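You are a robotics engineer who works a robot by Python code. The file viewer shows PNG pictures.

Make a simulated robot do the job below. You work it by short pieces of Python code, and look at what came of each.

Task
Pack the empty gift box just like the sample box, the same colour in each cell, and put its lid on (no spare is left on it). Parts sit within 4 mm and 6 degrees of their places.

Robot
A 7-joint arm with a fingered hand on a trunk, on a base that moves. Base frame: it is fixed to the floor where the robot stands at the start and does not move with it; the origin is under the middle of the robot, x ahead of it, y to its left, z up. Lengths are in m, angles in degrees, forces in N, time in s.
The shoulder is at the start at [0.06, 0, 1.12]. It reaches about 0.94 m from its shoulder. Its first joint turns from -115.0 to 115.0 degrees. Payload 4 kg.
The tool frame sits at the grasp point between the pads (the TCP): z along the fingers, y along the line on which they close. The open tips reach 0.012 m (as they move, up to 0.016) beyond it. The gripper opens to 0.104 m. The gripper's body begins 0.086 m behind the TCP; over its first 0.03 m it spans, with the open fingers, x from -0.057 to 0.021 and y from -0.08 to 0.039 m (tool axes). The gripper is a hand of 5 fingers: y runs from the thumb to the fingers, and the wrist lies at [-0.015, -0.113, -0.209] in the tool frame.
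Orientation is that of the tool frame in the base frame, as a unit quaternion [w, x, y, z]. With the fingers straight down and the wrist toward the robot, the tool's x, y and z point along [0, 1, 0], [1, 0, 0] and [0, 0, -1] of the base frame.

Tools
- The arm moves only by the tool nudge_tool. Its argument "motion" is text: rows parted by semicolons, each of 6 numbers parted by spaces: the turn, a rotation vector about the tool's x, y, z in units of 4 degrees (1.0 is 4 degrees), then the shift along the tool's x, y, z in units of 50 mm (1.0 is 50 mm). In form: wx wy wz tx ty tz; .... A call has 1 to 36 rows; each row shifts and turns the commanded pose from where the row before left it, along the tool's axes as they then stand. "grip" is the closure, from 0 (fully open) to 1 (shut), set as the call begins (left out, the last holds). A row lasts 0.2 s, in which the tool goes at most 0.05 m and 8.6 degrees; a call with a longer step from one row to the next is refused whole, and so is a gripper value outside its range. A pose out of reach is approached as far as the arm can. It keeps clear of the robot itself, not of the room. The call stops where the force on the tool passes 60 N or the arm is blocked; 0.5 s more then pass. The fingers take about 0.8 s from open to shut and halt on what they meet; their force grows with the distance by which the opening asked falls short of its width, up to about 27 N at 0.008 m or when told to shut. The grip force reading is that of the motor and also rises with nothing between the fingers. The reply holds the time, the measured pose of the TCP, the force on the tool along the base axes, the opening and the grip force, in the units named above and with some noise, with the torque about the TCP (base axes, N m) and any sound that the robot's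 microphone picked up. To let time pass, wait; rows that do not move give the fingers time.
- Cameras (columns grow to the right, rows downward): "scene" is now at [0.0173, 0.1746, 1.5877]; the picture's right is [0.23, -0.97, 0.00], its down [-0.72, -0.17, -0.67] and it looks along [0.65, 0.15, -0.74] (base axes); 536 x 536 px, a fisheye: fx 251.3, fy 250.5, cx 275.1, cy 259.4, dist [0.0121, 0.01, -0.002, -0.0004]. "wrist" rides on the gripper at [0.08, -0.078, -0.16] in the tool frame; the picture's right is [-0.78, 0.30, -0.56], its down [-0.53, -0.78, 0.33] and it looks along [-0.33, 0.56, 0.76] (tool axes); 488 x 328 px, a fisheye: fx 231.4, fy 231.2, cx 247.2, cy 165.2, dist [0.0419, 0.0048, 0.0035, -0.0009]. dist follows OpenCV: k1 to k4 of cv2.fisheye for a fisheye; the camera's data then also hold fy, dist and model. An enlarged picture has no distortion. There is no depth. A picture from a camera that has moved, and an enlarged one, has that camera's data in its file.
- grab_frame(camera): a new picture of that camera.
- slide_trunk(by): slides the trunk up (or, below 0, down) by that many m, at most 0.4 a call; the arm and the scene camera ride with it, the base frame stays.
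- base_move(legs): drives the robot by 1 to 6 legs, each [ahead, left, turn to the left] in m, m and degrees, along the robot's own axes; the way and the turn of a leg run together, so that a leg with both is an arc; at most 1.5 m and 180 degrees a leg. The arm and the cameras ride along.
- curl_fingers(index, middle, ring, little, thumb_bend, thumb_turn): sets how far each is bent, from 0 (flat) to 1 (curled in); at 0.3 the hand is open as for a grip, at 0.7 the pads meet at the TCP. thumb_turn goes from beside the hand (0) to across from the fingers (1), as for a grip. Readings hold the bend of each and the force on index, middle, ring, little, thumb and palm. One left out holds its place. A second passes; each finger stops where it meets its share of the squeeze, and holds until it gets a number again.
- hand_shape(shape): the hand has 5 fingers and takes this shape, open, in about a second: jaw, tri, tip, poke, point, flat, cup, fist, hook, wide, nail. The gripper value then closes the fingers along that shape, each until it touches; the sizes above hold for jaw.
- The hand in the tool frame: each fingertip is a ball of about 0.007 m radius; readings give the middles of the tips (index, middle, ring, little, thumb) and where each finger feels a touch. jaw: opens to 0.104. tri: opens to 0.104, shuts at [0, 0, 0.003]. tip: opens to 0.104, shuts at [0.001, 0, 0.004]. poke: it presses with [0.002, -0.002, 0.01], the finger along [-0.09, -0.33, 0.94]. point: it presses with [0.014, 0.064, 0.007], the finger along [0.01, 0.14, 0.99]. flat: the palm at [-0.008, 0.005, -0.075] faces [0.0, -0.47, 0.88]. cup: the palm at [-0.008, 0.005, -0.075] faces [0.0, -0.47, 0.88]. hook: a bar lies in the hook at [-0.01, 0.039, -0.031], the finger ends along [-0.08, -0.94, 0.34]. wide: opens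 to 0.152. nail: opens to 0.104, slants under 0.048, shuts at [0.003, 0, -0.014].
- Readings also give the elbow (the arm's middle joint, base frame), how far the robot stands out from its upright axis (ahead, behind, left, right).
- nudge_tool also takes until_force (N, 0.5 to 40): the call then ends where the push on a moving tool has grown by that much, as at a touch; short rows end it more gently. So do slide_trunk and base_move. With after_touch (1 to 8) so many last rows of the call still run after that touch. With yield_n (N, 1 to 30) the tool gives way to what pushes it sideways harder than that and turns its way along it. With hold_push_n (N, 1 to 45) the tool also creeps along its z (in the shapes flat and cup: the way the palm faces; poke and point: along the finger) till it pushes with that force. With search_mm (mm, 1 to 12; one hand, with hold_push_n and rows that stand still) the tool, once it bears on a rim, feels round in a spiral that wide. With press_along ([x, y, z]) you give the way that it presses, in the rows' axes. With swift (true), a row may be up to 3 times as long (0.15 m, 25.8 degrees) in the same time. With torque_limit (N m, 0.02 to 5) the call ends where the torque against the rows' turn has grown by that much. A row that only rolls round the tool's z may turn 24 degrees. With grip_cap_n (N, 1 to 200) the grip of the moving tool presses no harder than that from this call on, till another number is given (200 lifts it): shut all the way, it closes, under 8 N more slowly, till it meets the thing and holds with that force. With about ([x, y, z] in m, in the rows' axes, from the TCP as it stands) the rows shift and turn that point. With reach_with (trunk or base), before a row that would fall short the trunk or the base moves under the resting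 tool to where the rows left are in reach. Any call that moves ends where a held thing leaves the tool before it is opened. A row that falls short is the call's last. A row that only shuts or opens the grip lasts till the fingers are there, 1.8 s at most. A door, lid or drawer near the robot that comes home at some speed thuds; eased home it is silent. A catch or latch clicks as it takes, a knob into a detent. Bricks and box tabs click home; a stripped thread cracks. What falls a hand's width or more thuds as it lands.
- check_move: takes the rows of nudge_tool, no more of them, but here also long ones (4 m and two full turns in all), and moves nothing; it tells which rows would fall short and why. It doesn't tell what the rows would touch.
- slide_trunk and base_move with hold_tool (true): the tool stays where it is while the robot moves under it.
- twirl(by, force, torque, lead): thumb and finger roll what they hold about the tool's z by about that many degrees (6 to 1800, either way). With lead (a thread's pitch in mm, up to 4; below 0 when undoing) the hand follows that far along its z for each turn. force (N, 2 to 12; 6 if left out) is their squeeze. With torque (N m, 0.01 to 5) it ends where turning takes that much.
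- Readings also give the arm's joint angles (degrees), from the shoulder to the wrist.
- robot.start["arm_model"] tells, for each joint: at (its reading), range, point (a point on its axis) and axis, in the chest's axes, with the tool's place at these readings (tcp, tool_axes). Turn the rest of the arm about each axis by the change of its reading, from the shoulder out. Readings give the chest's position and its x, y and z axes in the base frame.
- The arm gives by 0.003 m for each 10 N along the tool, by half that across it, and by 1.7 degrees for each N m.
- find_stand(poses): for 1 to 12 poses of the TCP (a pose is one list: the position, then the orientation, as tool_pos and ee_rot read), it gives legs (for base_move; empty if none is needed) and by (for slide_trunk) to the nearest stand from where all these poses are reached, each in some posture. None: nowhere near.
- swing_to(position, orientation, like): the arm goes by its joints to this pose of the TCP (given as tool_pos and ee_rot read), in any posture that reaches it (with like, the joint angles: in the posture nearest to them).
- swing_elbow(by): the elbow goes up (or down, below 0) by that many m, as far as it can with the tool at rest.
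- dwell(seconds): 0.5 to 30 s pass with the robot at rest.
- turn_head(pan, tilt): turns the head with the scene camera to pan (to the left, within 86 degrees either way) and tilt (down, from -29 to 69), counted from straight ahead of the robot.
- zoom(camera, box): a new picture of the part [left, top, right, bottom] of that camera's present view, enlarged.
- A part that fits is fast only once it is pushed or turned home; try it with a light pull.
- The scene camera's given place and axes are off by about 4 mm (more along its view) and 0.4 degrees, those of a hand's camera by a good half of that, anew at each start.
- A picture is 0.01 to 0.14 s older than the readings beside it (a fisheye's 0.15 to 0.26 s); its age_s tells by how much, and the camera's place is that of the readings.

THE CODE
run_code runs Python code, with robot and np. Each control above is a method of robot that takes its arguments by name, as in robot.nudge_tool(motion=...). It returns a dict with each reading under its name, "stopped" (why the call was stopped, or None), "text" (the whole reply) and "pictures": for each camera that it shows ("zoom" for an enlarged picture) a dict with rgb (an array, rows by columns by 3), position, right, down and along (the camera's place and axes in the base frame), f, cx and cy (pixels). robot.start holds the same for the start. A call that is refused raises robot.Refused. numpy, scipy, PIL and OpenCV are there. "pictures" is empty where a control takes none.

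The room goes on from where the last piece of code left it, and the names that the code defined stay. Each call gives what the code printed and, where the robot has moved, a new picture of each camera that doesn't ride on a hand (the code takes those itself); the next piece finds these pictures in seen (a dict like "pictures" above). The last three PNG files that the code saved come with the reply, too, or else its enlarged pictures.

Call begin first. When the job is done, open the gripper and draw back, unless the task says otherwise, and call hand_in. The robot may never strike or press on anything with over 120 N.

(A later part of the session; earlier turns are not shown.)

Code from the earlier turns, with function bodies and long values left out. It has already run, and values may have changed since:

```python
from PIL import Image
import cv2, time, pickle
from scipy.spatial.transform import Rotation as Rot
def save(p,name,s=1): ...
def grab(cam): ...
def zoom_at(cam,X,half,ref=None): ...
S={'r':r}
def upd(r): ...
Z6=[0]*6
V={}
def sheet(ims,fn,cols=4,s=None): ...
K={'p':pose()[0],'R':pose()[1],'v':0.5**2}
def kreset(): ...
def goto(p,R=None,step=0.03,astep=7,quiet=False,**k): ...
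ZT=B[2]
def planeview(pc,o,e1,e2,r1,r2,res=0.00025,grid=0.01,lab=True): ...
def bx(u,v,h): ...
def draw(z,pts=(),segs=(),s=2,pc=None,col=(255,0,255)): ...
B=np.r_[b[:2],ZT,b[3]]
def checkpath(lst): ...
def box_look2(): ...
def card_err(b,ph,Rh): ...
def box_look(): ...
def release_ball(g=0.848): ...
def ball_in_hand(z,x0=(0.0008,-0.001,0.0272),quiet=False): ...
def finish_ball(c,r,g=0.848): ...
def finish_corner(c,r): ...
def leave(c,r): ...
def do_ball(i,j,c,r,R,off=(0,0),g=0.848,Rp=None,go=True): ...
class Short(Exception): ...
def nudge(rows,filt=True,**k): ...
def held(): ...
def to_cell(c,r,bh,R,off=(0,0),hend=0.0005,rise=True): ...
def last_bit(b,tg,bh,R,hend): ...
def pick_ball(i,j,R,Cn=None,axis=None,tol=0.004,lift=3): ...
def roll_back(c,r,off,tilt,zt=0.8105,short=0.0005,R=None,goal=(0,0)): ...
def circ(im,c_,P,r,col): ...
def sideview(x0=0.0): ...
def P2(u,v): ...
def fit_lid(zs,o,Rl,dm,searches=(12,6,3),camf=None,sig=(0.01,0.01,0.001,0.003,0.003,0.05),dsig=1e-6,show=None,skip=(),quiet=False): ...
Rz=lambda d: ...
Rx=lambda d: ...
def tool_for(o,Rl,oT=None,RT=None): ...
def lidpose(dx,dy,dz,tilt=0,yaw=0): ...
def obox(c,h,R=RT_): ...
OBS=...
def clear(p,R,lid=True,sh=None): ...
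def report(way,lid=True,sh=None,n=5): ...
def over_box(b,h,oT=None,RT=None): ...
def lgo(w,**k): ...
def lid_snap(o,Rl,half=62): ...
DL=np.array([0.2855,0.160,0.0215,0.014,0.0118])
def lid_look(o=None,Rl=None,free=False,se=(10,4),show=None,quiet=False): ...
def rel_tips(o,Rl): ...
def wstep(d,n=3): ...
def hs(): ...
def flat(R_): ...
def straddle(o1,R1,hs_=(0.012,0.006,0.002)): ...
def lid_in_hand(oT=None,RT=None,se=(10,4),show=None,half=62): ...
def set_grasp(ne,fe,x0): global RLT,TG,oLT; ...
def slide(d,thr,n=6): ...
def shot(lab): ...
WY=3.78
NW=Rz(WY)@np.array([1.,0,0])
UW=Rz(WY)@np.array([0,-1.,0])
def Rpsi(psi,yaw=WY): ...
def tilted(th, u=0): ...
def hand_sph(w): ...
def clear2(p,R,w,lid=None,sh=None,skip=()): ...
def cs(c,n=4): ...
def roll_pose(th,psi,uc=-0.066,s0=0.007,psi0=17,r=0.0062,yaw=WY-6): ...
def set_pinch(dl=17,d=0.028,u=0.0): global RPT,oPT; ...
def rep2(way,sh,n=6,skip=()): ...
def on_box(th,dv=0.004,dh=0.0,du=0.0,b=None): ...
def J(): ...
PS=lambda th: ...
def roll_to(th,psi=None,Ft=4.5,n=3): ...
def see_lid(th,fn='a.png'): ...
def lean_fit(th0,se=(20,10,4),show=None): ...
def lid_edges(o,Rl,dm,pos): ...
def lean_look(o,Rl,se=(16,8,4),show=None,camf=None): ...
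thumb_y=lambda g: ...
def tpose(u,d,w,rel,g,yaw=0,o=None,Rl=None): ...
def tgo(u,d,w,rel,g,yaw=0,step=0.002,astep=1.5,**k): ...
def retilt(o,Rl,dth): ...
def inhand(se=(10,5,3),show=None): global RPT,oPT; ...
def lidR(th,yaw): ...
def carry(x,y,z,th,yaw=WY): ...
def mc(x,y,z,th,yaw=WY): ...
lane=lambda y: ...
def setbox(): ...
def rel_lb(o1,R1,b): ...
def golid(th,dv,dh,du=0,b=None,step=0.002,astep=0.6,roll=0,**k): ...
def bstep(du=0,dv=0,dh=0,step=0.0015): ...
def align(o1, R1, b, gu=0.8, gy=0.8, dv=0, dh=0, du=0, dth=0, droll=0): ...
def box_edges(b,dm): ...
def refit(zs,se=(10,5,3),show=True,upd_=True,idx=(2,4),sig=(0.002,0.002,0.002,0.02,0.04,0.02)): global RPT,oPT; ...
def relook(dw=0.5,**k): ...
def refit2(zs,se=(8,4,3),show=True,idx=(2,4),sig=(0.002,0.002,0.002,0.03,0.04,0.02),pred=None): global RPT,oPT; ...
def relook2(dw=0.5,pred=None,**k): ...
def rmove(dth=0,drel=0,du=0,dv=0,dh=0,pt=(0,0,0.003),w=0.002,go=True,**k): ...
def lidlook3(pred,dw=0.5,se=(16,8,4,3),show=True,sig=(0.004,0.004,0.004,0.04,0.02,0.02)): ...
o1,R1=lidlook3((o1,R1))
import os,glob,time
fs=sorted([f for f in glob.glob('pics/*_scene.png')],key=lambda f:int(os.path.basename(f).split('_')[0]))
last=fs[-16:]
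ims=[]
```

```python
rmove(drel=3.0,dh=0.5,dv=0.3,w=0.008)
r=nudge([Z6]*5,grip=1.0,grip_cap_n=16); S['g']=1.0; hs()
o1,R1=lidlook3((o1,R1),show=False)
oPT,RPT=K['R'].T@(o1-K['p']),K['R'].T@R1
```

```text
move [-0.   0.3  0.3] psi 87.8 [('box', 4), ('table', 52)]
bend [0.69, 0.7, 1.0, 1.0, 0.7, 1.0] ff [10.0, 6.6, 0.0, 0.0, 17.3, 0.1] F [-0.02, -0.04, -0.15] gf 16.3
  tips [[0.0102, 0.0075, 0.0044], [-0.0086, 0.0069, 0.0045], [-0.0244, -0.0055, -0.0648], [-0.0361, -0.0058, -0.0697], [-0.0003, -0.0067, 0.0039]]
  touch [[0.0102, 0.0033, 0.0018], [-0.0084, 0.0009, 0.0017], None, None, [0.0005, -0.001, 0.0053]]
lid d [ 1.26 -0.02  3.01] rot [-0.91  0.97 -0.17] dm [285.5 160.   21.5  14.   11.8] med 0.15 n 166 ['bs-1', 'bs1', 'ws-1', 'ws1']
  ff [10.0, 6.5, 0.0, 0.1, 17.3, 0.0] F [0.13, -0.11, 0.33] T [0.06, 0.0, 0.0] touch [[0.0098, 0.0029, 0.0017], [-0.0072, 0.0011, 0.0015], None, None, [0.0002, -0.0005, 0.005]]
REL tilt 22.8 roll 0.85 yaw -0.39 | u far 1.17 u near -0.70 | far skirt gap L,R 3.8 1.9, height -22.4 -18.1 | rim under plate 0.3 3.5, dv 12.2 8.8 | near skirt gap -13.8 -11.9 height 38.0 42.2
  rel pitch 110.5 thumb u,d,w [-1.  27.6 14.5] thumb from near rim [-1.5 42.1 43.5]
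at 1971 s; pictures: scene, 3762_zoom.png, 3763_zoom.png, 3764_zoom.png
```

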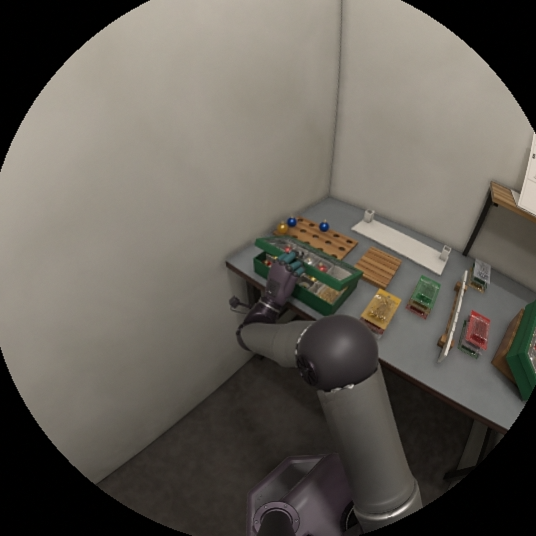

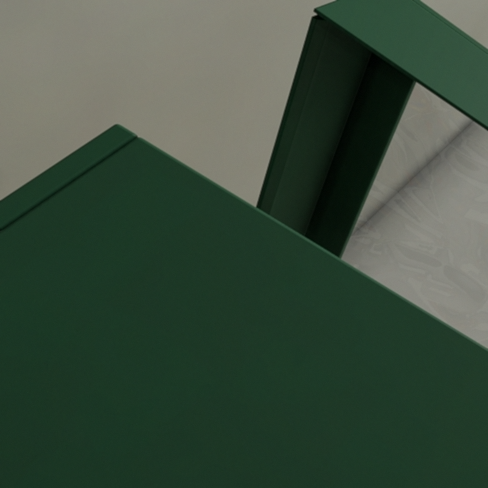

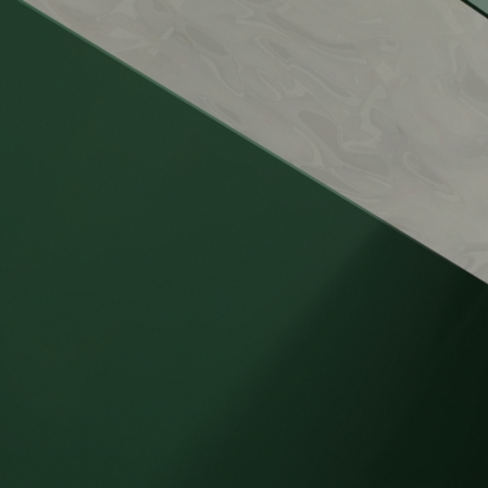

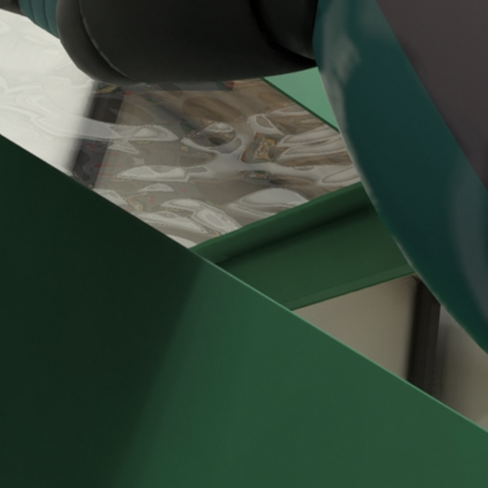

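```python
bstep(0,2,4,step=0.001); bstep(0,1,32,step=0.002); nudge([Z6]*2)
S['lskip']=(); o1,R1=inhand(se=(16,8,4))
p,R,l=carry(0.43,0.667,0.98,38,np.degrees(B[3])); goto(p,R,step=0.005,astep=1.0); o1,R1=inhand(se=(16,8,4))
p,R,l=carry(0.47,0.42,1.0,42); checkpath([(p,R)]); goto(p,R,step=0.008,astep=1.0); o1,R1=inhand(se=(16,8,4)); J()
sc=grab('scene'); zz=[zoom_at('scene',bx(0.02,0,0.04),62,sc)]+[zoom_at('scene',bx(u,0,0.04),44,sc) for u in(-0.07,0.07)]
V['after2']=zz; sheet([V['ref_scene'][1],zz[1],V['ref_scene'][2],zz[2]],'z1.png',cols=2,s=1.5)
```

```text
lid d [-2.71 -1.09 -0.07] rot [-4.8   1.25  2.79] dm [285.5 160.   21.5  14.   11.8] med 0.19 n 458 ['bl1', 'bs-1', 'bs1', 'tl-1', 'wl1', 'ws-1', 'ws1']
tilt 24.4 roll 5.6 yaw 6.0 rel pitch 111.9 u,d,w: index [-10.8  25.9  26.8] middle [ 7.  25.4 27.2] thumb [-1.6 30.  14.6]
  in-hand change mm [-1.4 -0.1 -3. ] deg [-1.36 -5.26  0.69] ff [9.5, 7.6, 0.0, 0.0, 17.5, 0.1] F [0.06, 0.53, -0.68]
t1980 p [0.4304 0.665  0.9785] yaw -0.7 z [ 0.961  0.04  -0.274] F [0.5, -0.1, -0.4] T [-0.02, 0.04, -0.01] w 0.0002 gf 15.6 ff [9.1, 8.4, 0.0, 0.0, 18.0, 0.0] stop None
lid d [ 1.4  -1.69 -0.08] rot [-0.02 -0.63 -0.92] dm [285.5 160.   21.5  14.   11.8] med 0.15 n 468 ['bl1', 'bs-1', 'bs1', 'tl-1', 'wl1', 'ws-1', 'ws1']
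tilt 37.3 roll 0.0 yaw 2.6 rel pitch 111.5 u,d,w: index [-10.5  25.4  26.5] middle [ 6.4 25.2 25.2] thumb [-1.9 28.8 15.1]
  in-hand change mm [-0.9  0.5  0. ] deg [ 0.39  0.52 -0.93] ff [9.0, 8.4, 0.0, 0.0, 18.0, 0.0] F [0.41, 0.34, -0.22]
4 every row is in reach
fingertips at the last pose, as now bent (base frame): [[0.474, 0.428, 1.005], [0.474, 0.412, 1.005], [0.406, 0.391, 1.019], [0.403, 0.379, 1.019], [0.469, 0.419, 0.994]]
t1988 p [0.4677 0.4197 1.0011] yaw 0.2 z [ 0.934  0.051 -0.354] F [0.2, 0.5, 0.2] T [0.0, -0.02, -0.02] w 0.0002 gf 15.9 ff [8.5, 8.4, 0.0, 0.0, 17.4, 0.0] stop None
lid d [0.02 0.94 0.27] rot [ 0.12 -0.08 -0.37] dm [285.5 160.   21.5  14.   11.8] med 0.16 n 475 ['bl1', 'bs-1', 'bs1', 'tl-1', 'wl1', 'ws-1', 'ws1']
tilt 42.0 roll -0.2 yaw 3.2 rel pitch 111.4 u,d,w: index [-10.3  25.2  25.9] middle [ 5.9 25.6 26.6] thumb [-1.7 28.9 15. ]
  in-hand change mm [0.7 0.2 0.3] deg [ 0.11 -0.04  0.03] ff [8.4, 8.4, 0.1, 0.0, 17.4, 0.0] F [0.2, 0.0, -0.48]
   j [-47.9, 4.2, 9.1, 120.0, 54.6, -72.8, -44.2] el [0.0772, 0.1485, 1.1664] chest [-0.0004, 0.1315, 0.8164]
at 1988 s; pictures: scene, z1.png
```

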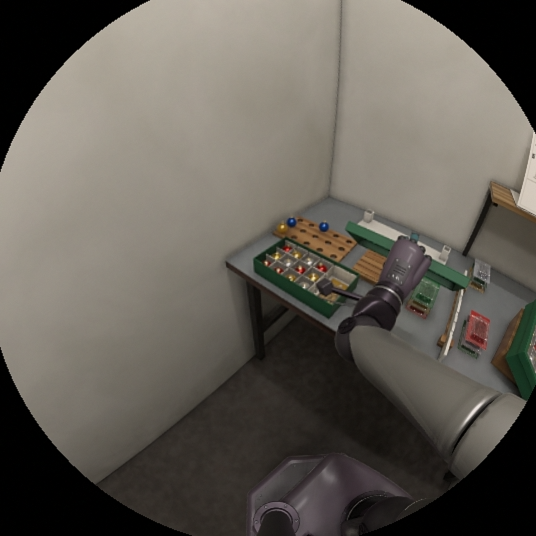

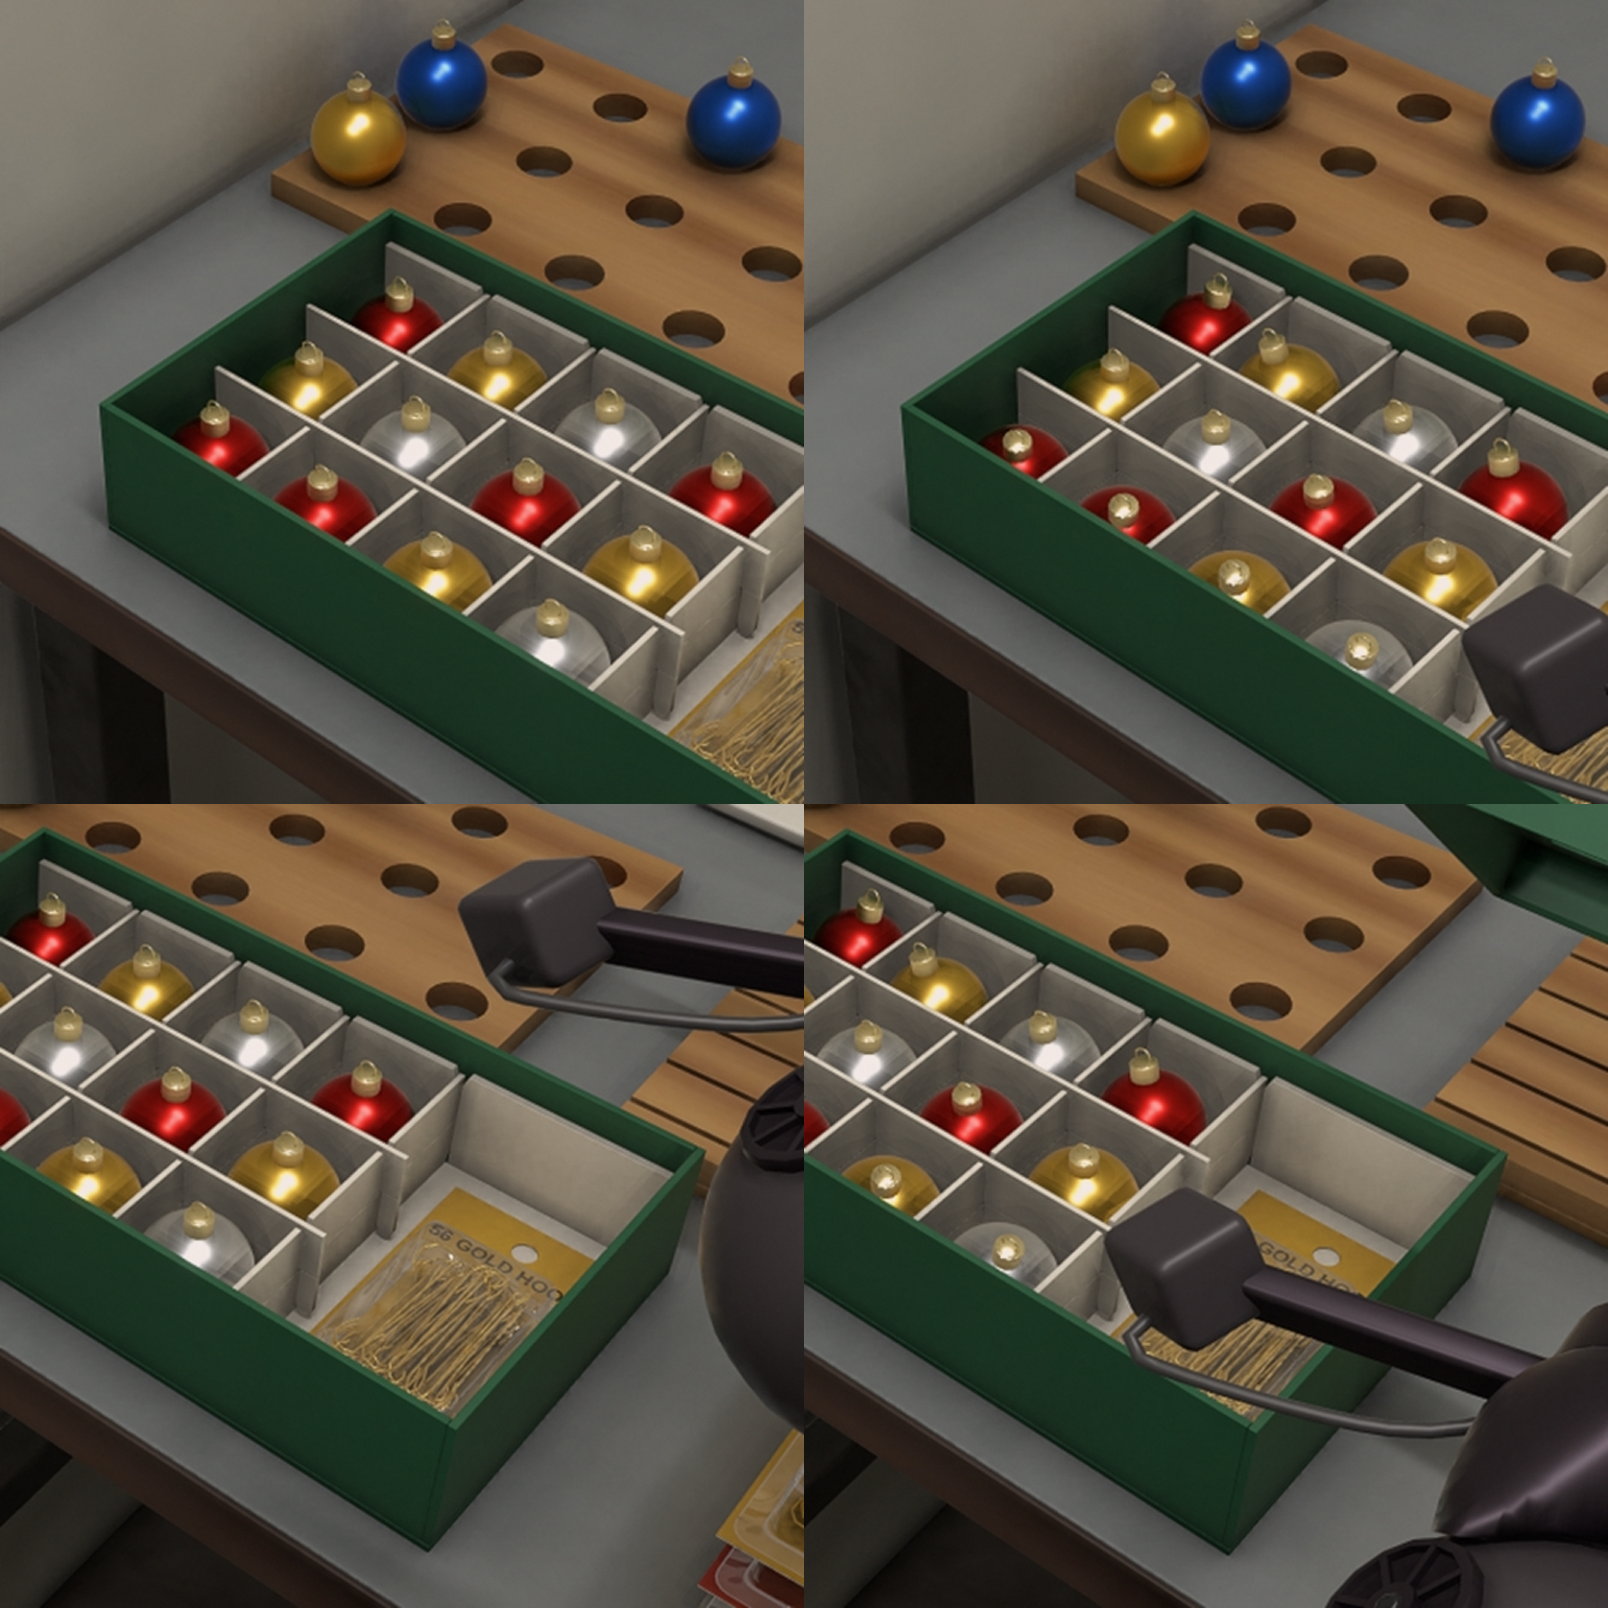

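```python
r=upd(robot.turn_head(pan=0,tilt=45)); sc=grab('scene'); save(sc,'s.png',2)
print({k:(np.round(v[0],3),np.round(v[1],3)) for k,v in OBS.items()})
```

```text
{'shelf': (array([ 0.963, -0.034,  1.08 ]), array([0.11 , 0.31 , 0.011])), 'poster': (array([ 0.97, -0.02,  1.25]), array([0.11, 0.22, 0.17])), 'bracket': (array([0.94 , 0.262, 1.06 ]), array([0.1  , 0.012, 0.012])), 'leg': (array([1.028, 0.262, 0.9  ]), array([0.013, 0.013, 0.17 ])), 'wall': (array([ 1.155, -0.018,  1.   ]), array([0.1, 1.2, 1. ])), 'sample': (array([ 0.657, -0.089,  0.829]), array([0.145, 0.082, 0.031])), 'stand': (array([ 0.64, -0.03,  0.79]), array([0.14, 0.06, 0.03])), 'silver': (array([0.893, 0.178, 0.795]), array([0.067, 0.042, 0.036])), 'rail': (array([0.66 , 0.225, 0.79 ]), array([0.18 , 0.015, 0.027])), 'socket': (array([0.89 , 0.335, 0.79 ]), array([0.02 , 0.02 , 0.036])), 'red': (array([0.62 , 0.13 , 0.795]), array([0.07 , 0.045, 0.036])), 'sign': (array([ 0.85, -0.3 ,  0.83]), array([0.11, 0.03, 0.08])), 'table': (array([0.72 , 0.24 , 0.741]), array([0.352, 0.66 , 0.02 ])), 'box': (array([0.45 , 0.668, 0.79 ]), array([0.14 , 0.077, 0.028]))}
at 1990 s; pictures: scene, s.png
```

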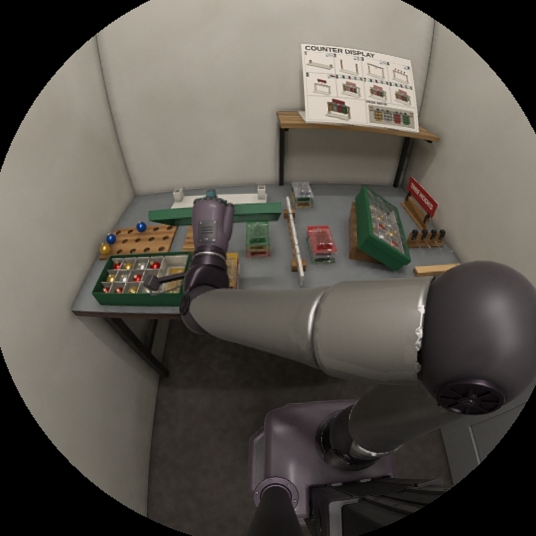

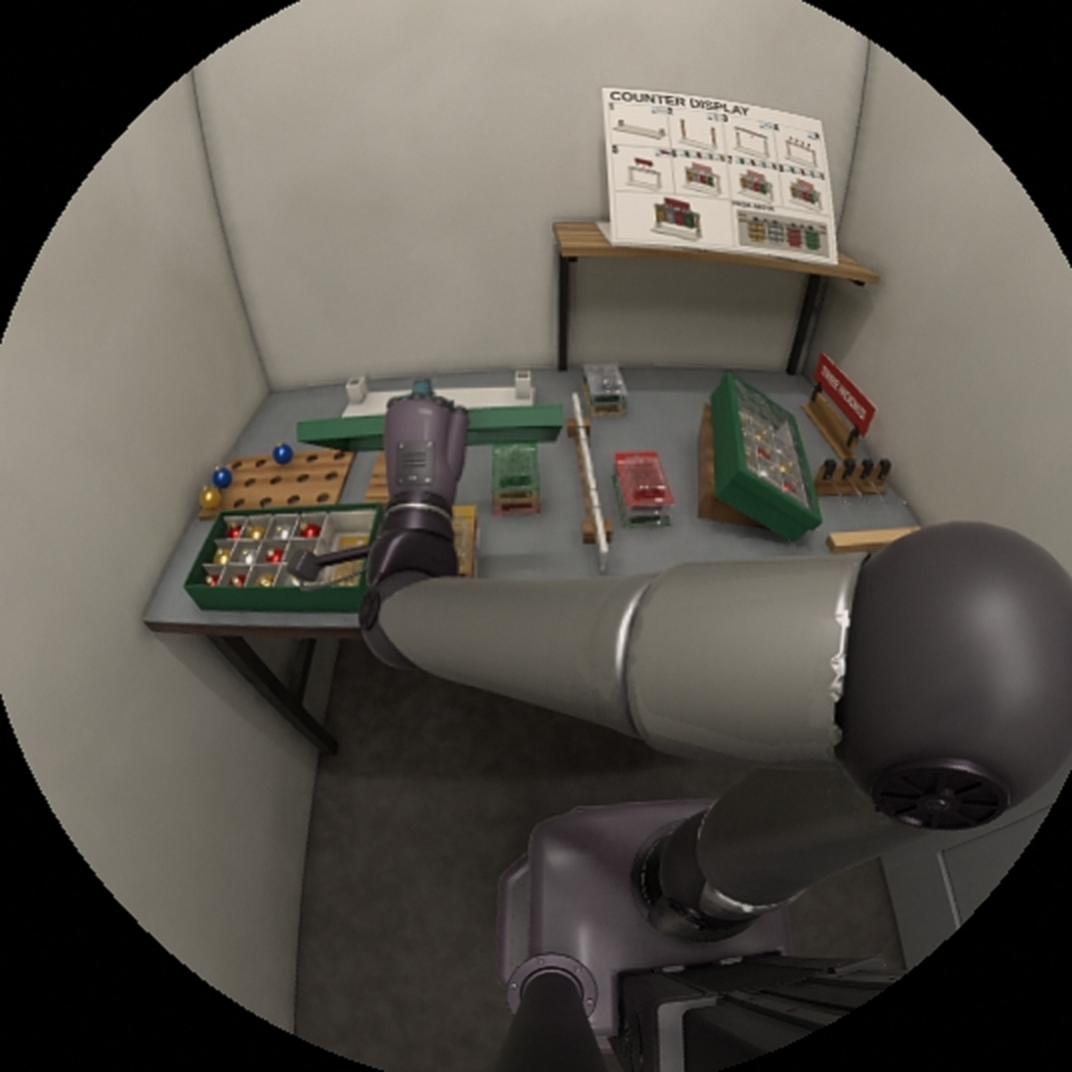

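```python
import json
fs=sorted([f for f in glob.glob('pics/*_scene.png')],key=lambda f:int(os.path.basename(f).split('_')[0]))
cand=[f for f in fs if 3480<int(os.path.basename(f).split('_')[0])<3510]; print(cand)
d=json.load(open(cand[0].replace('.png','.json'))); print(d)
pc={k:(np.array(v) if isinstance(v,list) else v) for k,v in d.items()}; pc['rgb']=np.array(Image.open(cand[0]).convert('RGB'))
im=planeview(pc,[0,0,ZT],[0,-1,0],[1,0,0],(-0.6,0.25),(0.3,0.8),res=0.0007,grid=0.05); Image.fromarray(im).save('z1.png')
```

```text
['pics/3488_scene.png', 'pics/3499_scene.png']
{'position': [0.1629, 0.1882, 1.6159], 'right': [-0.1715, -0.9852, 0.0007], 'down': [-0.698, 0.121, -0.7058], 'along': [0.6953, -0.1215, -0.7084], 'f': 251.3, 'cx': 275.1, 'cy': 259.4, 'fy': 250.5, 'dist': [0.0121, 0.01, -0.002, -0.0004], 'model': 'fisheye', 'age_s': 0.23}
at 1990 s; pictures: z1.png
```

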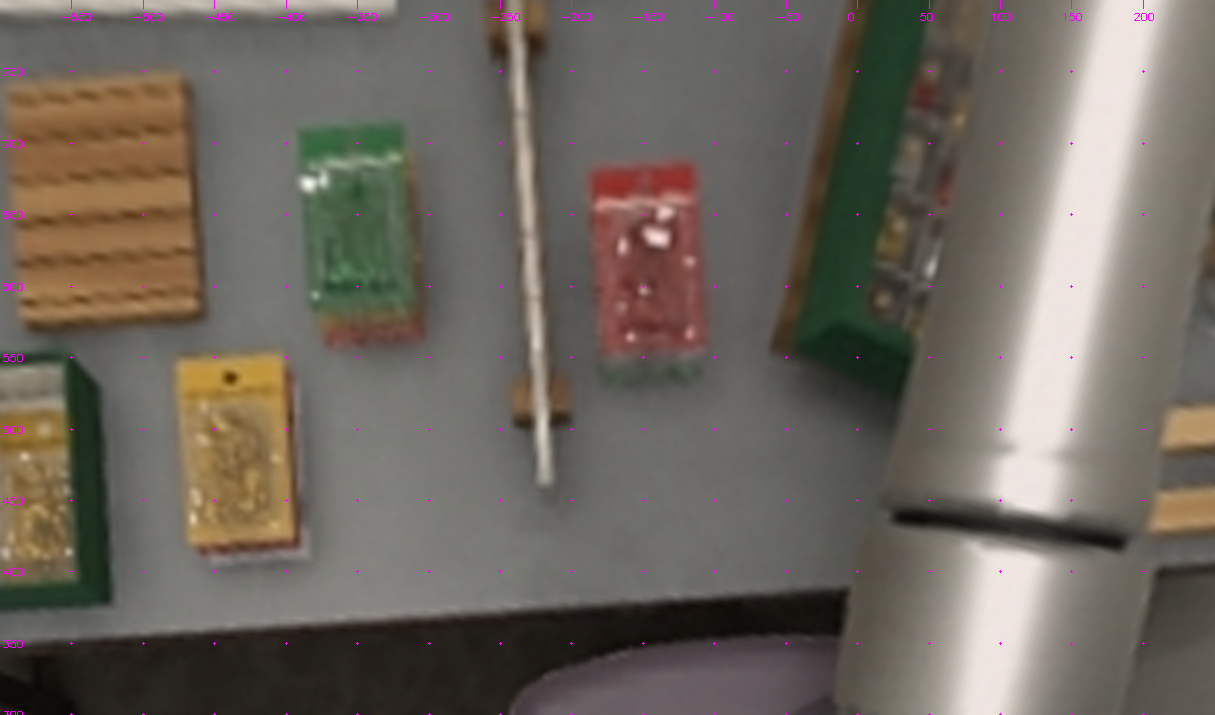

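```python
ims=[]; V['room']=[]
for pan in(86,-86):
    r=upd(robot.turn_head(pan=pan,tilt=55)); sc=grab('scene'); ims.append(sc); V['room'].append(sc)
sheet(ims,'s.png',cols=2,s=1.5); print(r['stands out'])
pl=[planeview(pc,[0,0,0],[0,-1,0],[1,0,0],(-1.2,1.2),(-1.6,0.6),res=0.003,grid=0.2) for pc in ims]; sheet(pl,'z1.png',cols=2)
r=upd(robot.turn_head(pan=0,tilt=45))
```

```text
[0.485, 0.276, 0.322, 0.276]
at 1997 s; pictures: scene, s.png, z1.png
```

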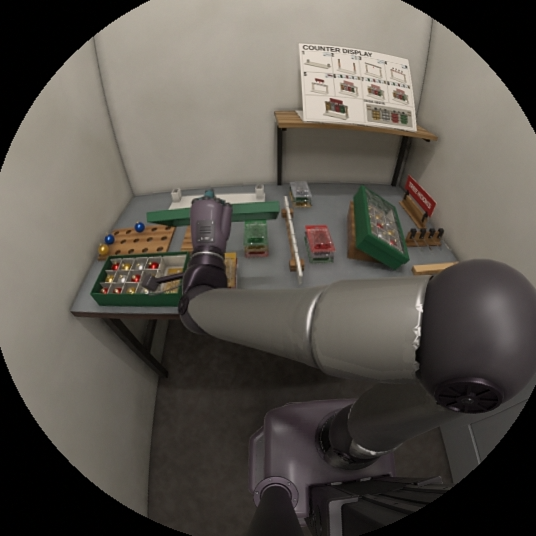

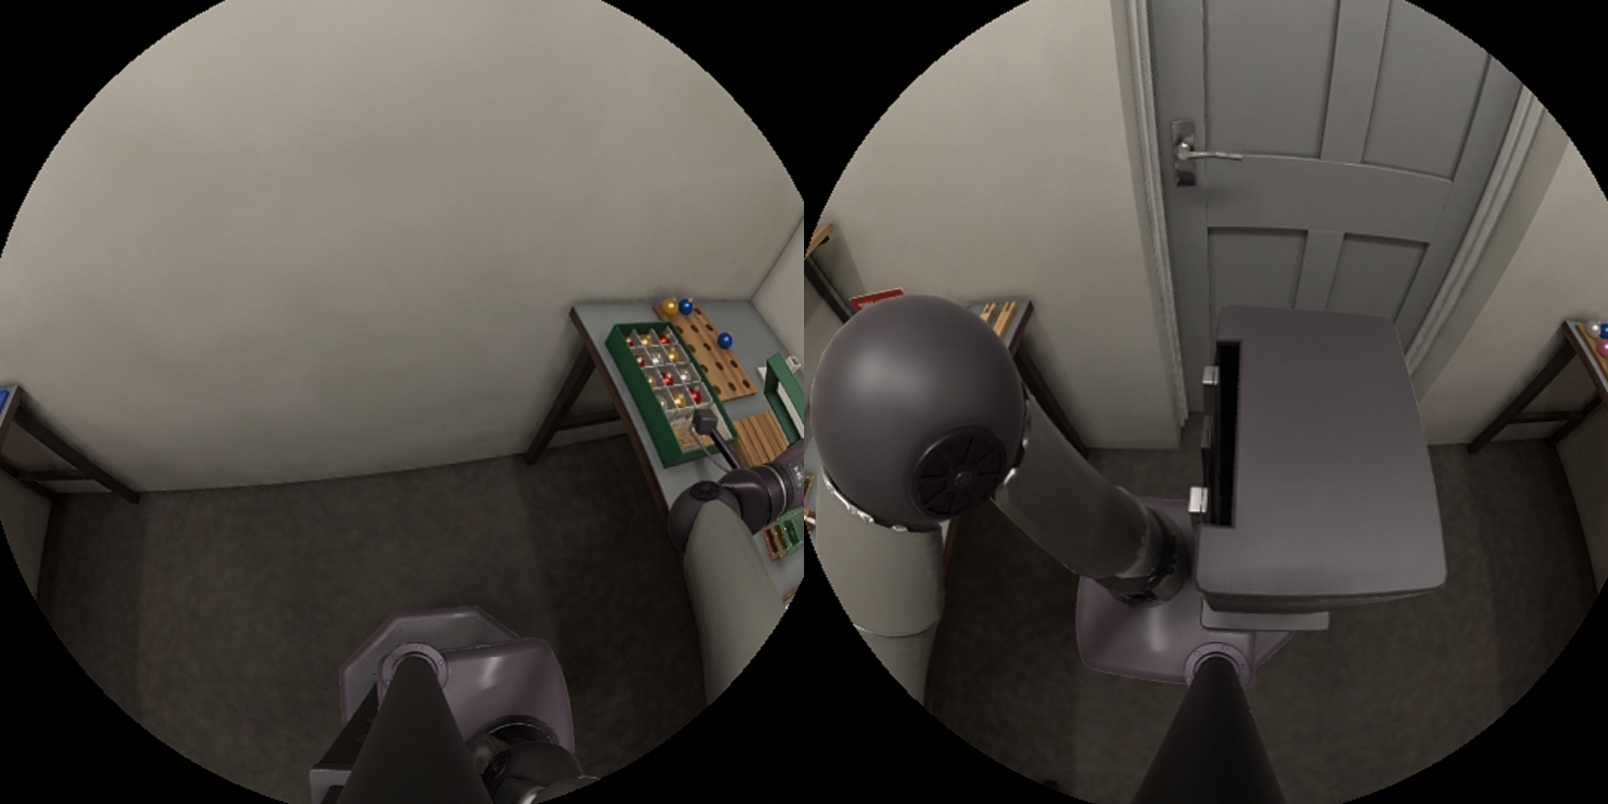

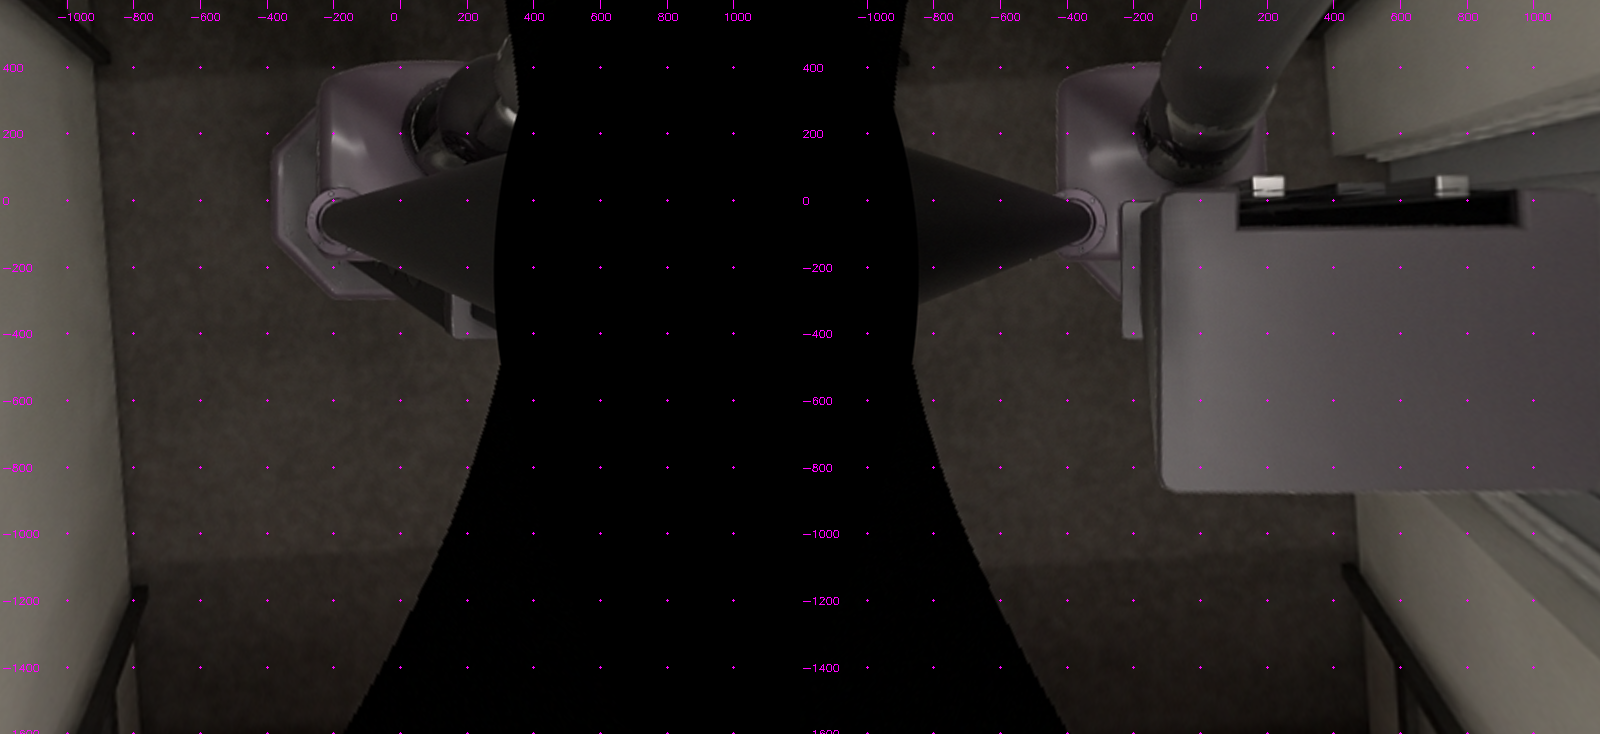

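```python
r=upd(robot.base_move(legs=[[-0.2,0,0]],hold_tool=True)); kreset(); J(); o1,R1=inhand(se=(16,8,4))
p,R,l=carry(0.42,0.05,1.0,42); checkpath([(p,R)]); print(cs(clear2(p,R,0.005,l)[0],4))
```

```text
j [-36.1, 24.6, -1.5, 93.2, 39.4, -53.7, -34.2] el [-0.0208, 0.2175, 1.1343] chest [-0.1967, 0.1319, 0.8145]
lid d [ 1.63 -0.22  0.38] rot [-0.62 -0.39  0.28] dm [285.5 160.   21.5  14.   11.8] med 0.15 n 468 ['bl1', 'bs-1', 'bs1', 'tl-1', 'wl1', 'ws-1', 'ws1']
tilt 41.8 roll 0.6 yaw 4.1 rel pitch 111.0 u,d,w: index [-10.   25.6  25.3] middle [ 7.  24.6 25.4] thumb [-1.7 29.3 15.3]
  in-hand change mm [-0.3 -0.  -0.2] deg [ 0.37 -0.65 -0.25] ff [8.2, 7.9, 0.0, 0.0, 16.6, 0.0] F [0.45, -0.04, -0.77]
5 every row is in reach
fingertips at the last pose, as now bent (base frame): [[0.424, 0.059, 1.003], [0.424, 0.042, 1.004], [0.357, 0.021, 1.019], [0.353, 0.009, 1.018], [0.419, 0.05, 0.993]]
[('sample', 2), ('stand', 75), ('rail', 78), ('red', 79)]
at 2002 s; pictures: scene, 3812_zoom.png, 3813_zoom.png, 3814_zoom.png
```

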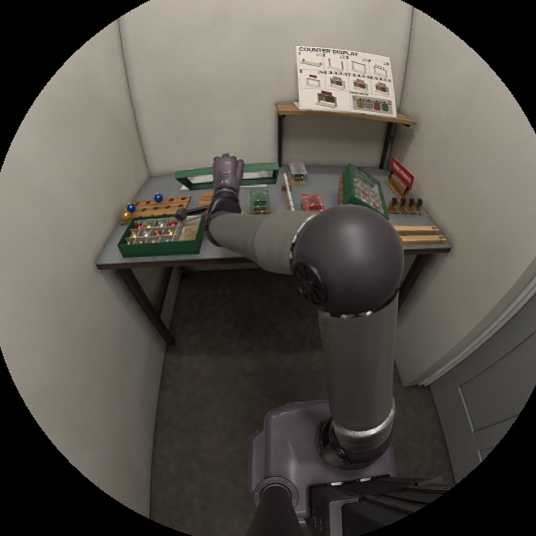

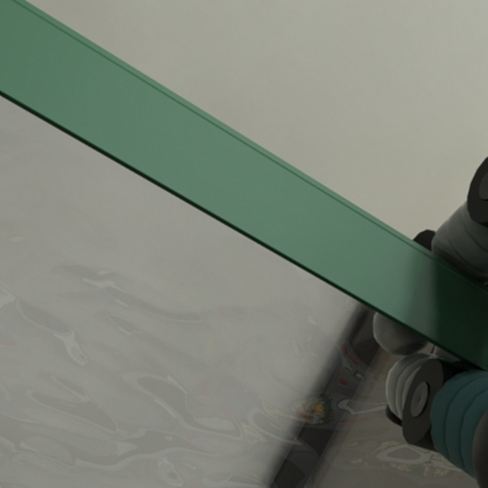

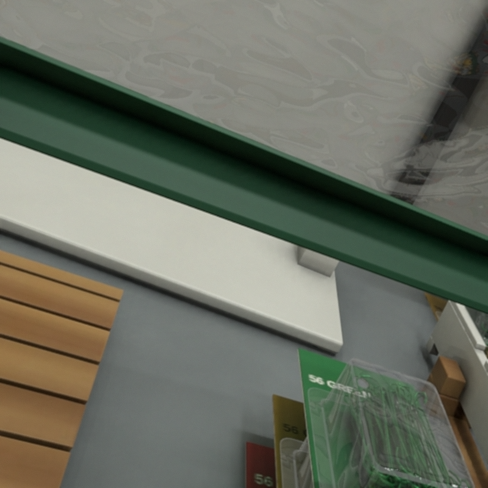

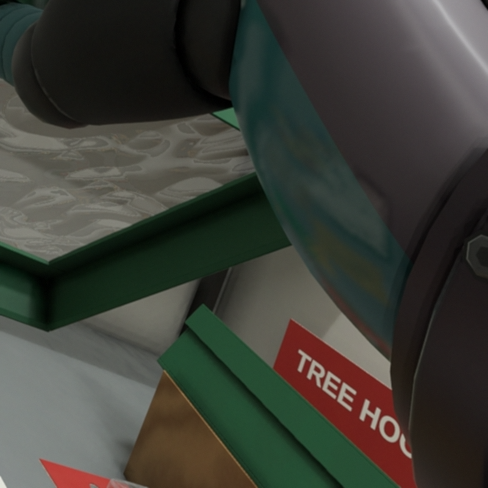

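```python
print(OBS['sample'][2].round(3),OBS['stand'][2].round(3),OBS['rail'][2].round(3))
OBS['rail']=(np.array([0.645,0.226,0.79]),np.array([0.2,0.012,0.027]),OBS['rail'][2])
OBS['block']=(np.array([0.52,0.22,0.775]),np.array([0.018,0.022,0.02]),OBS['rail'][2])
OBS['gold']=(np.array([0.475,0.425,0.785]),np.array([0.07,0.042,0.025]),OBS['rail'][2])
OBS['upr']=(np.array([0.47,-0.3,0.77]),np.array([0.045,0.11,0.012]),OBS['rail'][2])
E0=np.array([0.385,0,ZT])
def park(th,y=0.05,over=0.05,dh=0.0,dn=0.0):
    Rl=lidR(th,WY); Pb=E0-UW*y+NW*(DL[1]-over+dn)+[0,0,dh]; return Pb-Rl@np.array([0,DL[1]/2,0]),Rl
for y in(0.04,0.05,0.06):
  for th,dh in((40,0.13),(30,0.08),(25,0.03),(22,0.002)):
    l=park(th,y,dh=dh); p,R=tool_for(*l,oPT,RPT); print(y,th,dh,p.round(3),cs(clear2(p,R,0.005,l,np.array([-0.36,0.1,0.815]))[0],4))
```

```text
[[ 0.998 -0.058  0.032]
 [ 0.066  0.873 -0.484]
 [ 0.     0.485  0.875]] [[ 0.998 -0.066  0.   ]
 [ 0.066  0.998  0.   ]
 [ 0.     0.     1.   ]] [[ 0.998 -0.066  0.   ]
 [ 0.066  0.998  0.   ]
 [ 0.     0.     1.   ]]
0.04 40 0.13 [0.401 0.042 0.994] [('sample', 10), ('stand', 71), ('rail', 75), ('red', 87)]
0.04 30 0.08 [0.385 0.041 0.926] [('sample', 0), ('stand', 21), ('rail', 28), ('block', 51)]
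0.04 25 0.03 [0.378 0.041 0.866] [('stand', -6), ('sample', 1), ('rail', 13), ('block', 21)]
0.04 22 0.002 [0.374 0.041 0.832] [('stand', -5), ('table', 2), ('sample', 9), ('rail', 13)]
0.05 40 0.13 [0.4   0.052 0.994] [('sample', 10), ('stand', 71), ('rail', 74), ('red', 87)]
0.05 30 0.08 [0.384 0.051 0.926] [('sample', 0), ('stand', 21), ('rail', 24), ('block', 51)]
0.05 25 0.03 [0.377 0.051 0.866] [('stand', -6), ('sample', 1), ('rail', 3), ('block', 21)]
0.05 22 0.002 [0.373 0.051 0.832] [('stand', -5), ('table', 2), ('rail', 3), ('block', 13)]
0.06 40 0.13 [0.4   0.062 0.994] [('sample', 10), ('stand', 71), ('rail', 74), ('red', 87)]
0.06 30 0.08 [0.383 0.061 0.926] [('sample', 0), ('stand', 21), ('rail', 24), ('block', 51)]
0.06 25 0.03 [0.376 0.061 0.866] [('stand', -6), ('rail', -6), ('sample', 1), ('block', 21)]
0.06 22 0.002 [0.373 0.061 0.832] [('rail', -6), ('stand', -5), ('table', 2), ('block', 13)]
at 2002 s; pictures: none, as the robot has not moved
```

```python
OBS['stand']=(np.array([0.665,-0.03,0.79]),np.array([0.12,0.075,0.03]),OBS['stand'][2])
OBS['rail']=(np.array([0.645,0.231,0.79]),np.array([0.2,0.009,0.027]),OBS['rail'][2])
def pk(th,dh,dn,y=0.035,over=0.052):
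    l=park(th,y,over,dh,dn); p,R=tool_for(*l,oPT,RPT); return p,R,l
def chk(ws,n=5):
    prev=(K['p'],K['R'])
    for p,R in ws:
        best={}
        for t in np.linspace(0,1,n+1)[1:]:
            q=(1-t)*prev[0]+t*p; Rq=prev[1]@Rot.from_rotvec(t*Rot.from_matrix(prev[1].T@R).as_rotvec()).as_matrix()
            o=clear2(q,Rq,0.005,(q+Rq@oPT,Rq@RPT))[0]
            for k in o: best[k]=min(best.get(k,9),o[k])
        print(p.round(3),cs(best,4)); prev=(p,R)
    checkpath(ws)
w1=carry(0.42,0.25,1.0,42)[:2]; w2=pk(40,0.14,-0.03,y=0.06)[:2]
chk([w1,w2])
goto(*w1,step=0.008,astep=1.0)
r=upd(robot.base_move(legs=[[-0.12,0,0]],hold_tool=True)); kreset(); J(); o1,R1=inhand(se=(16,8,4))
w2=pk(40,0.14,-0.03,y=0.06)[:2]; chk([w2]); goto(*w2,step=0.008,astep=1.0)
r=upd(robot.base_move(legs=[[-0.1,0,0]],hold_tool=True)); kreset(); J(); o1,R1=inhand(se=(16,8,4))
chk([pk(30,0.07,-0.03)[:2],pk(24,0.02,-0.025)[:2],pk(23,0.008,0)[:2]]); save(S['w'],'w.png',2)
```

```text
[0.42 0.25 1.  ] [('red', 66), ('box', 76), ('rail', 78), ('gold', 84)]
[0.368 0.06  1.004] [('sample', 27), ('rail', 79), ('red', 80), ('stand', 88)]
6 every row is in reach
fingertips at the last pose, as now bent (base frame): [[0.371, 0.069, 1.007], [0.372, 0.052, 1.008], [0.304, 0.031, 1.02], [0.3, 0.019, 1.019], [0.367, 0.06, 0.997]]
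t2008 p [0.4185 0.2497 1.0018] yaw -0.3 z [ 0.932  0.062 -0.357] F [-0.5, 0.6, 0.2] T [-0.04, 0.02, -0.03] w 0.0002 gf 16.1 ff [8.0, 8.2, 0.0, 0.0, 16.8, 0.0] stop None
   j [-17.9, 24.1, -8.3, 94.3, 11.8, -44.7, -5.9] el [-0.1216, 0.1743, 1.1329] chest [-0.3158, 0.1318, 0.8133]
lid d [0.82 0.84 0.09] rot [ 0.76  0.04 -0.86] dm [285.5 160.   21.5  14.   11.8] med 0.24 n 411 ['bl1', 'bs-1', 'bs1', 'tl-1', 'wl1', 'ws-1', 'ws1']
tilt 41.9 roll -0.6 yaw 3.4 rel pitch 111.1 u,d,w: index [-10.3  25.8  26.6] middle [ 7.9 25.  25.9] thumb [-1.9 29.2 15. ]
  in-hand change mm [-0.   0.1  0.2] deg [-0.07  1.1  -0.12] ff [8.0, 8.2, 0.0, 0.0, 16.6, 0.0] F [-0.13, 0.01, -0.22]
[0.367 0.061 1.003] [('sample', 27), ('red', 79), ('rail', 79), ('stand', 88)]
3 every row is in reach
fingertips at the last pose, as now bent (base frame): [[0.372, 0.07, 1.008], [0.372, 0.052, 1.008], [0.304, 0.031, 1.021], [0.301, 0.019, 1.02], [0.367, 0.061, 0.997]]
t2017 p [0.3667 0.0581 1.0033] yaw 1.8 z [ 0.943  0.066 -0.326] F [-0.5, 0.0, -0.2] T [0.01, 0.01, -0.03] w 0.0002 gf 16.2 ff [7.6, 8.3, 0.0, 0.1, 16.5, 0.0] stop None
   j [3.7, 31.5, -11.6, 83.8, -19.6, -46.7, 25.7] el [-0.172, 0.1184, 1.1132] chest [-0.4134, 0.1316, 0.8147]
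lid d [ 0.97 -0.54  0.84] rot [-0.37 -0.06  0.13] dm [285.5 160.   21.5  14.   11.8] med 0.21 n 377 ['bl1', 'bs-1', 'bs1', 'tl-1', 'wl1', 'ws-1', 'ws1']
tilt 40.2 roll 0.5 yaw 3.8 rel pitch 111.1 u,d,w: index [-10.5  25.8  26.5] middle [ 7.7 25.1 25.8] thumb [-0.8 29.1 14.4]
  in-hand change mm [-0.4  0.1 -0. ] deg [-0.06 -0.26 -0.17] ff [7.9, 8.3, 0.1, 0.0, 16.7, 0.1] F [0.09, 0.01, 0.08]
[0.353 0.035 0.916] [('sample', 28), ('rail', 30), ('block', 65), ('table', 70)]
[0.349 0.034 0.854] [('table', 20), ('rail', 26), ('sample', 28), ('block', 41)]
[0.373 0.036 0.84 ] [('sample', 4), ('table', 8), ('block', 18), ('rail', 26)]
4 every row is in reach
fingertips at the last pose, as now bent (base frame): [[0.376, 0.045, 0.846], [0.376, 0.027, 0.845], [0.308, 0.007, 0.837], [0.305, -0.005, 0.835], [0.375, 0.036, 0.833]]
at 2020 s; pictures: scene, w.png
```

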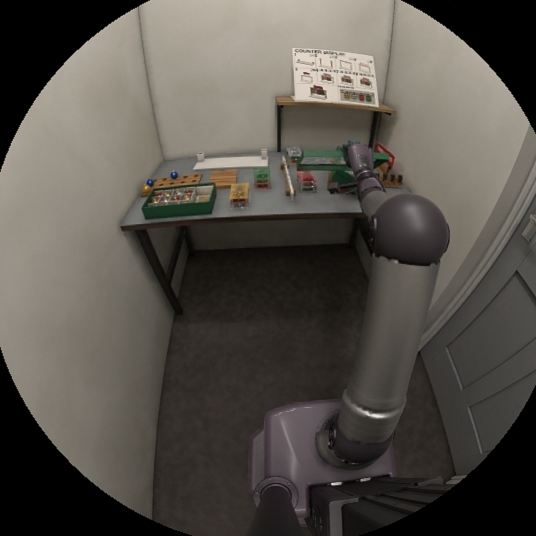

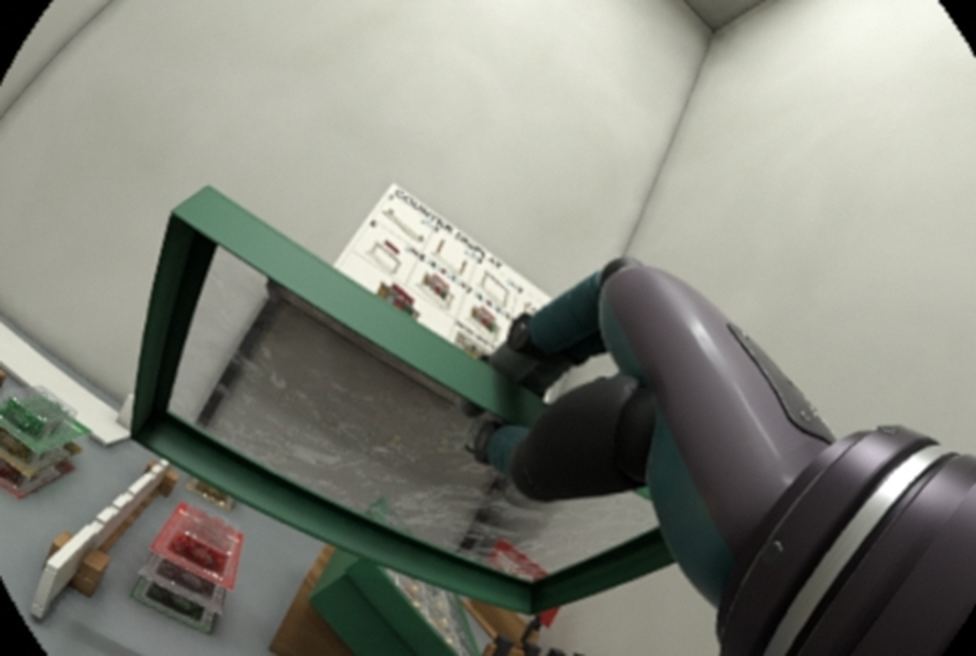

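```python
goto(*pk(30,0.075,-0.03)[:2],step=0.005,astep=1.0); o1,R1=inhand(se=(16,8,4)); w=S['w']; V['pk1']=w
def obs_segs(k):
    c,h,Rb=OBS[k]; out=[]
    for ax in range(3):
        for s1 in(1,-1):
            for s2 in(1,-1):
                e=np.zeros(3); e[(ax+1)%3]=s1; e[(ax+2)%3]=s2; a=e.copy(); b=e.copy(); a[ax]=-1; b[ax]=1; out.append((c+Rb@(a*h),c+Rb@(b*h)))
    return out
segs=[(E0-UW*0.3,E0+UW*0.2)]+obs_segs('sample')+obs_segs('rail')
Image.fromarray(draw(w,[],segs,s=2.5)).save('w.png')
z=zoom_at('scene',[0.45,0.04,0.8],60,grab('scene')); Image.fromarray(draw(z,[],segs,s=2,pc=z)).save('z1.png')
```

```text
t2024 p [0.3506 0.0342 0.9209] yaw -1.7 z [ 0.986  0.068 -0.155] F [-0.8, 0.3, -0.9] T [0.02, 0.03, 0.03] w 0.0002 gf 15.7 ff [7.9, 8.3, 0.1, 0.0, 16.7, 0.1] stop None
lid d [-0.   -0.76  0.7 ] rot [-0.13 -0.03 -0.  ] dm [285.5 160.   21.5  14.   11.8] med 0.25 n 350 ['bl1', 'bs-1', 'bs1', 'tl-1', 'wl1', 'ws-1', 'ws1']
tilt 30.0 roll 0.2 yaw 3.8 rel pitch 111.1 u,d,w: index [-10.6  25.8  26.6] middle [ 7.6 25.1 25.8] thumb [-0.9 29.1 14.5]
  in-hand change mm [-0.1 -0.  -0.1] deg [-0.01 -0.05  0.03] ff [7.9, 8.4, 0.0, 0.0, 16.6, 0.1] F [0.12, 0.16, -0.32]
at 2025 s; pictures: scene, w.png, z1.png
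```

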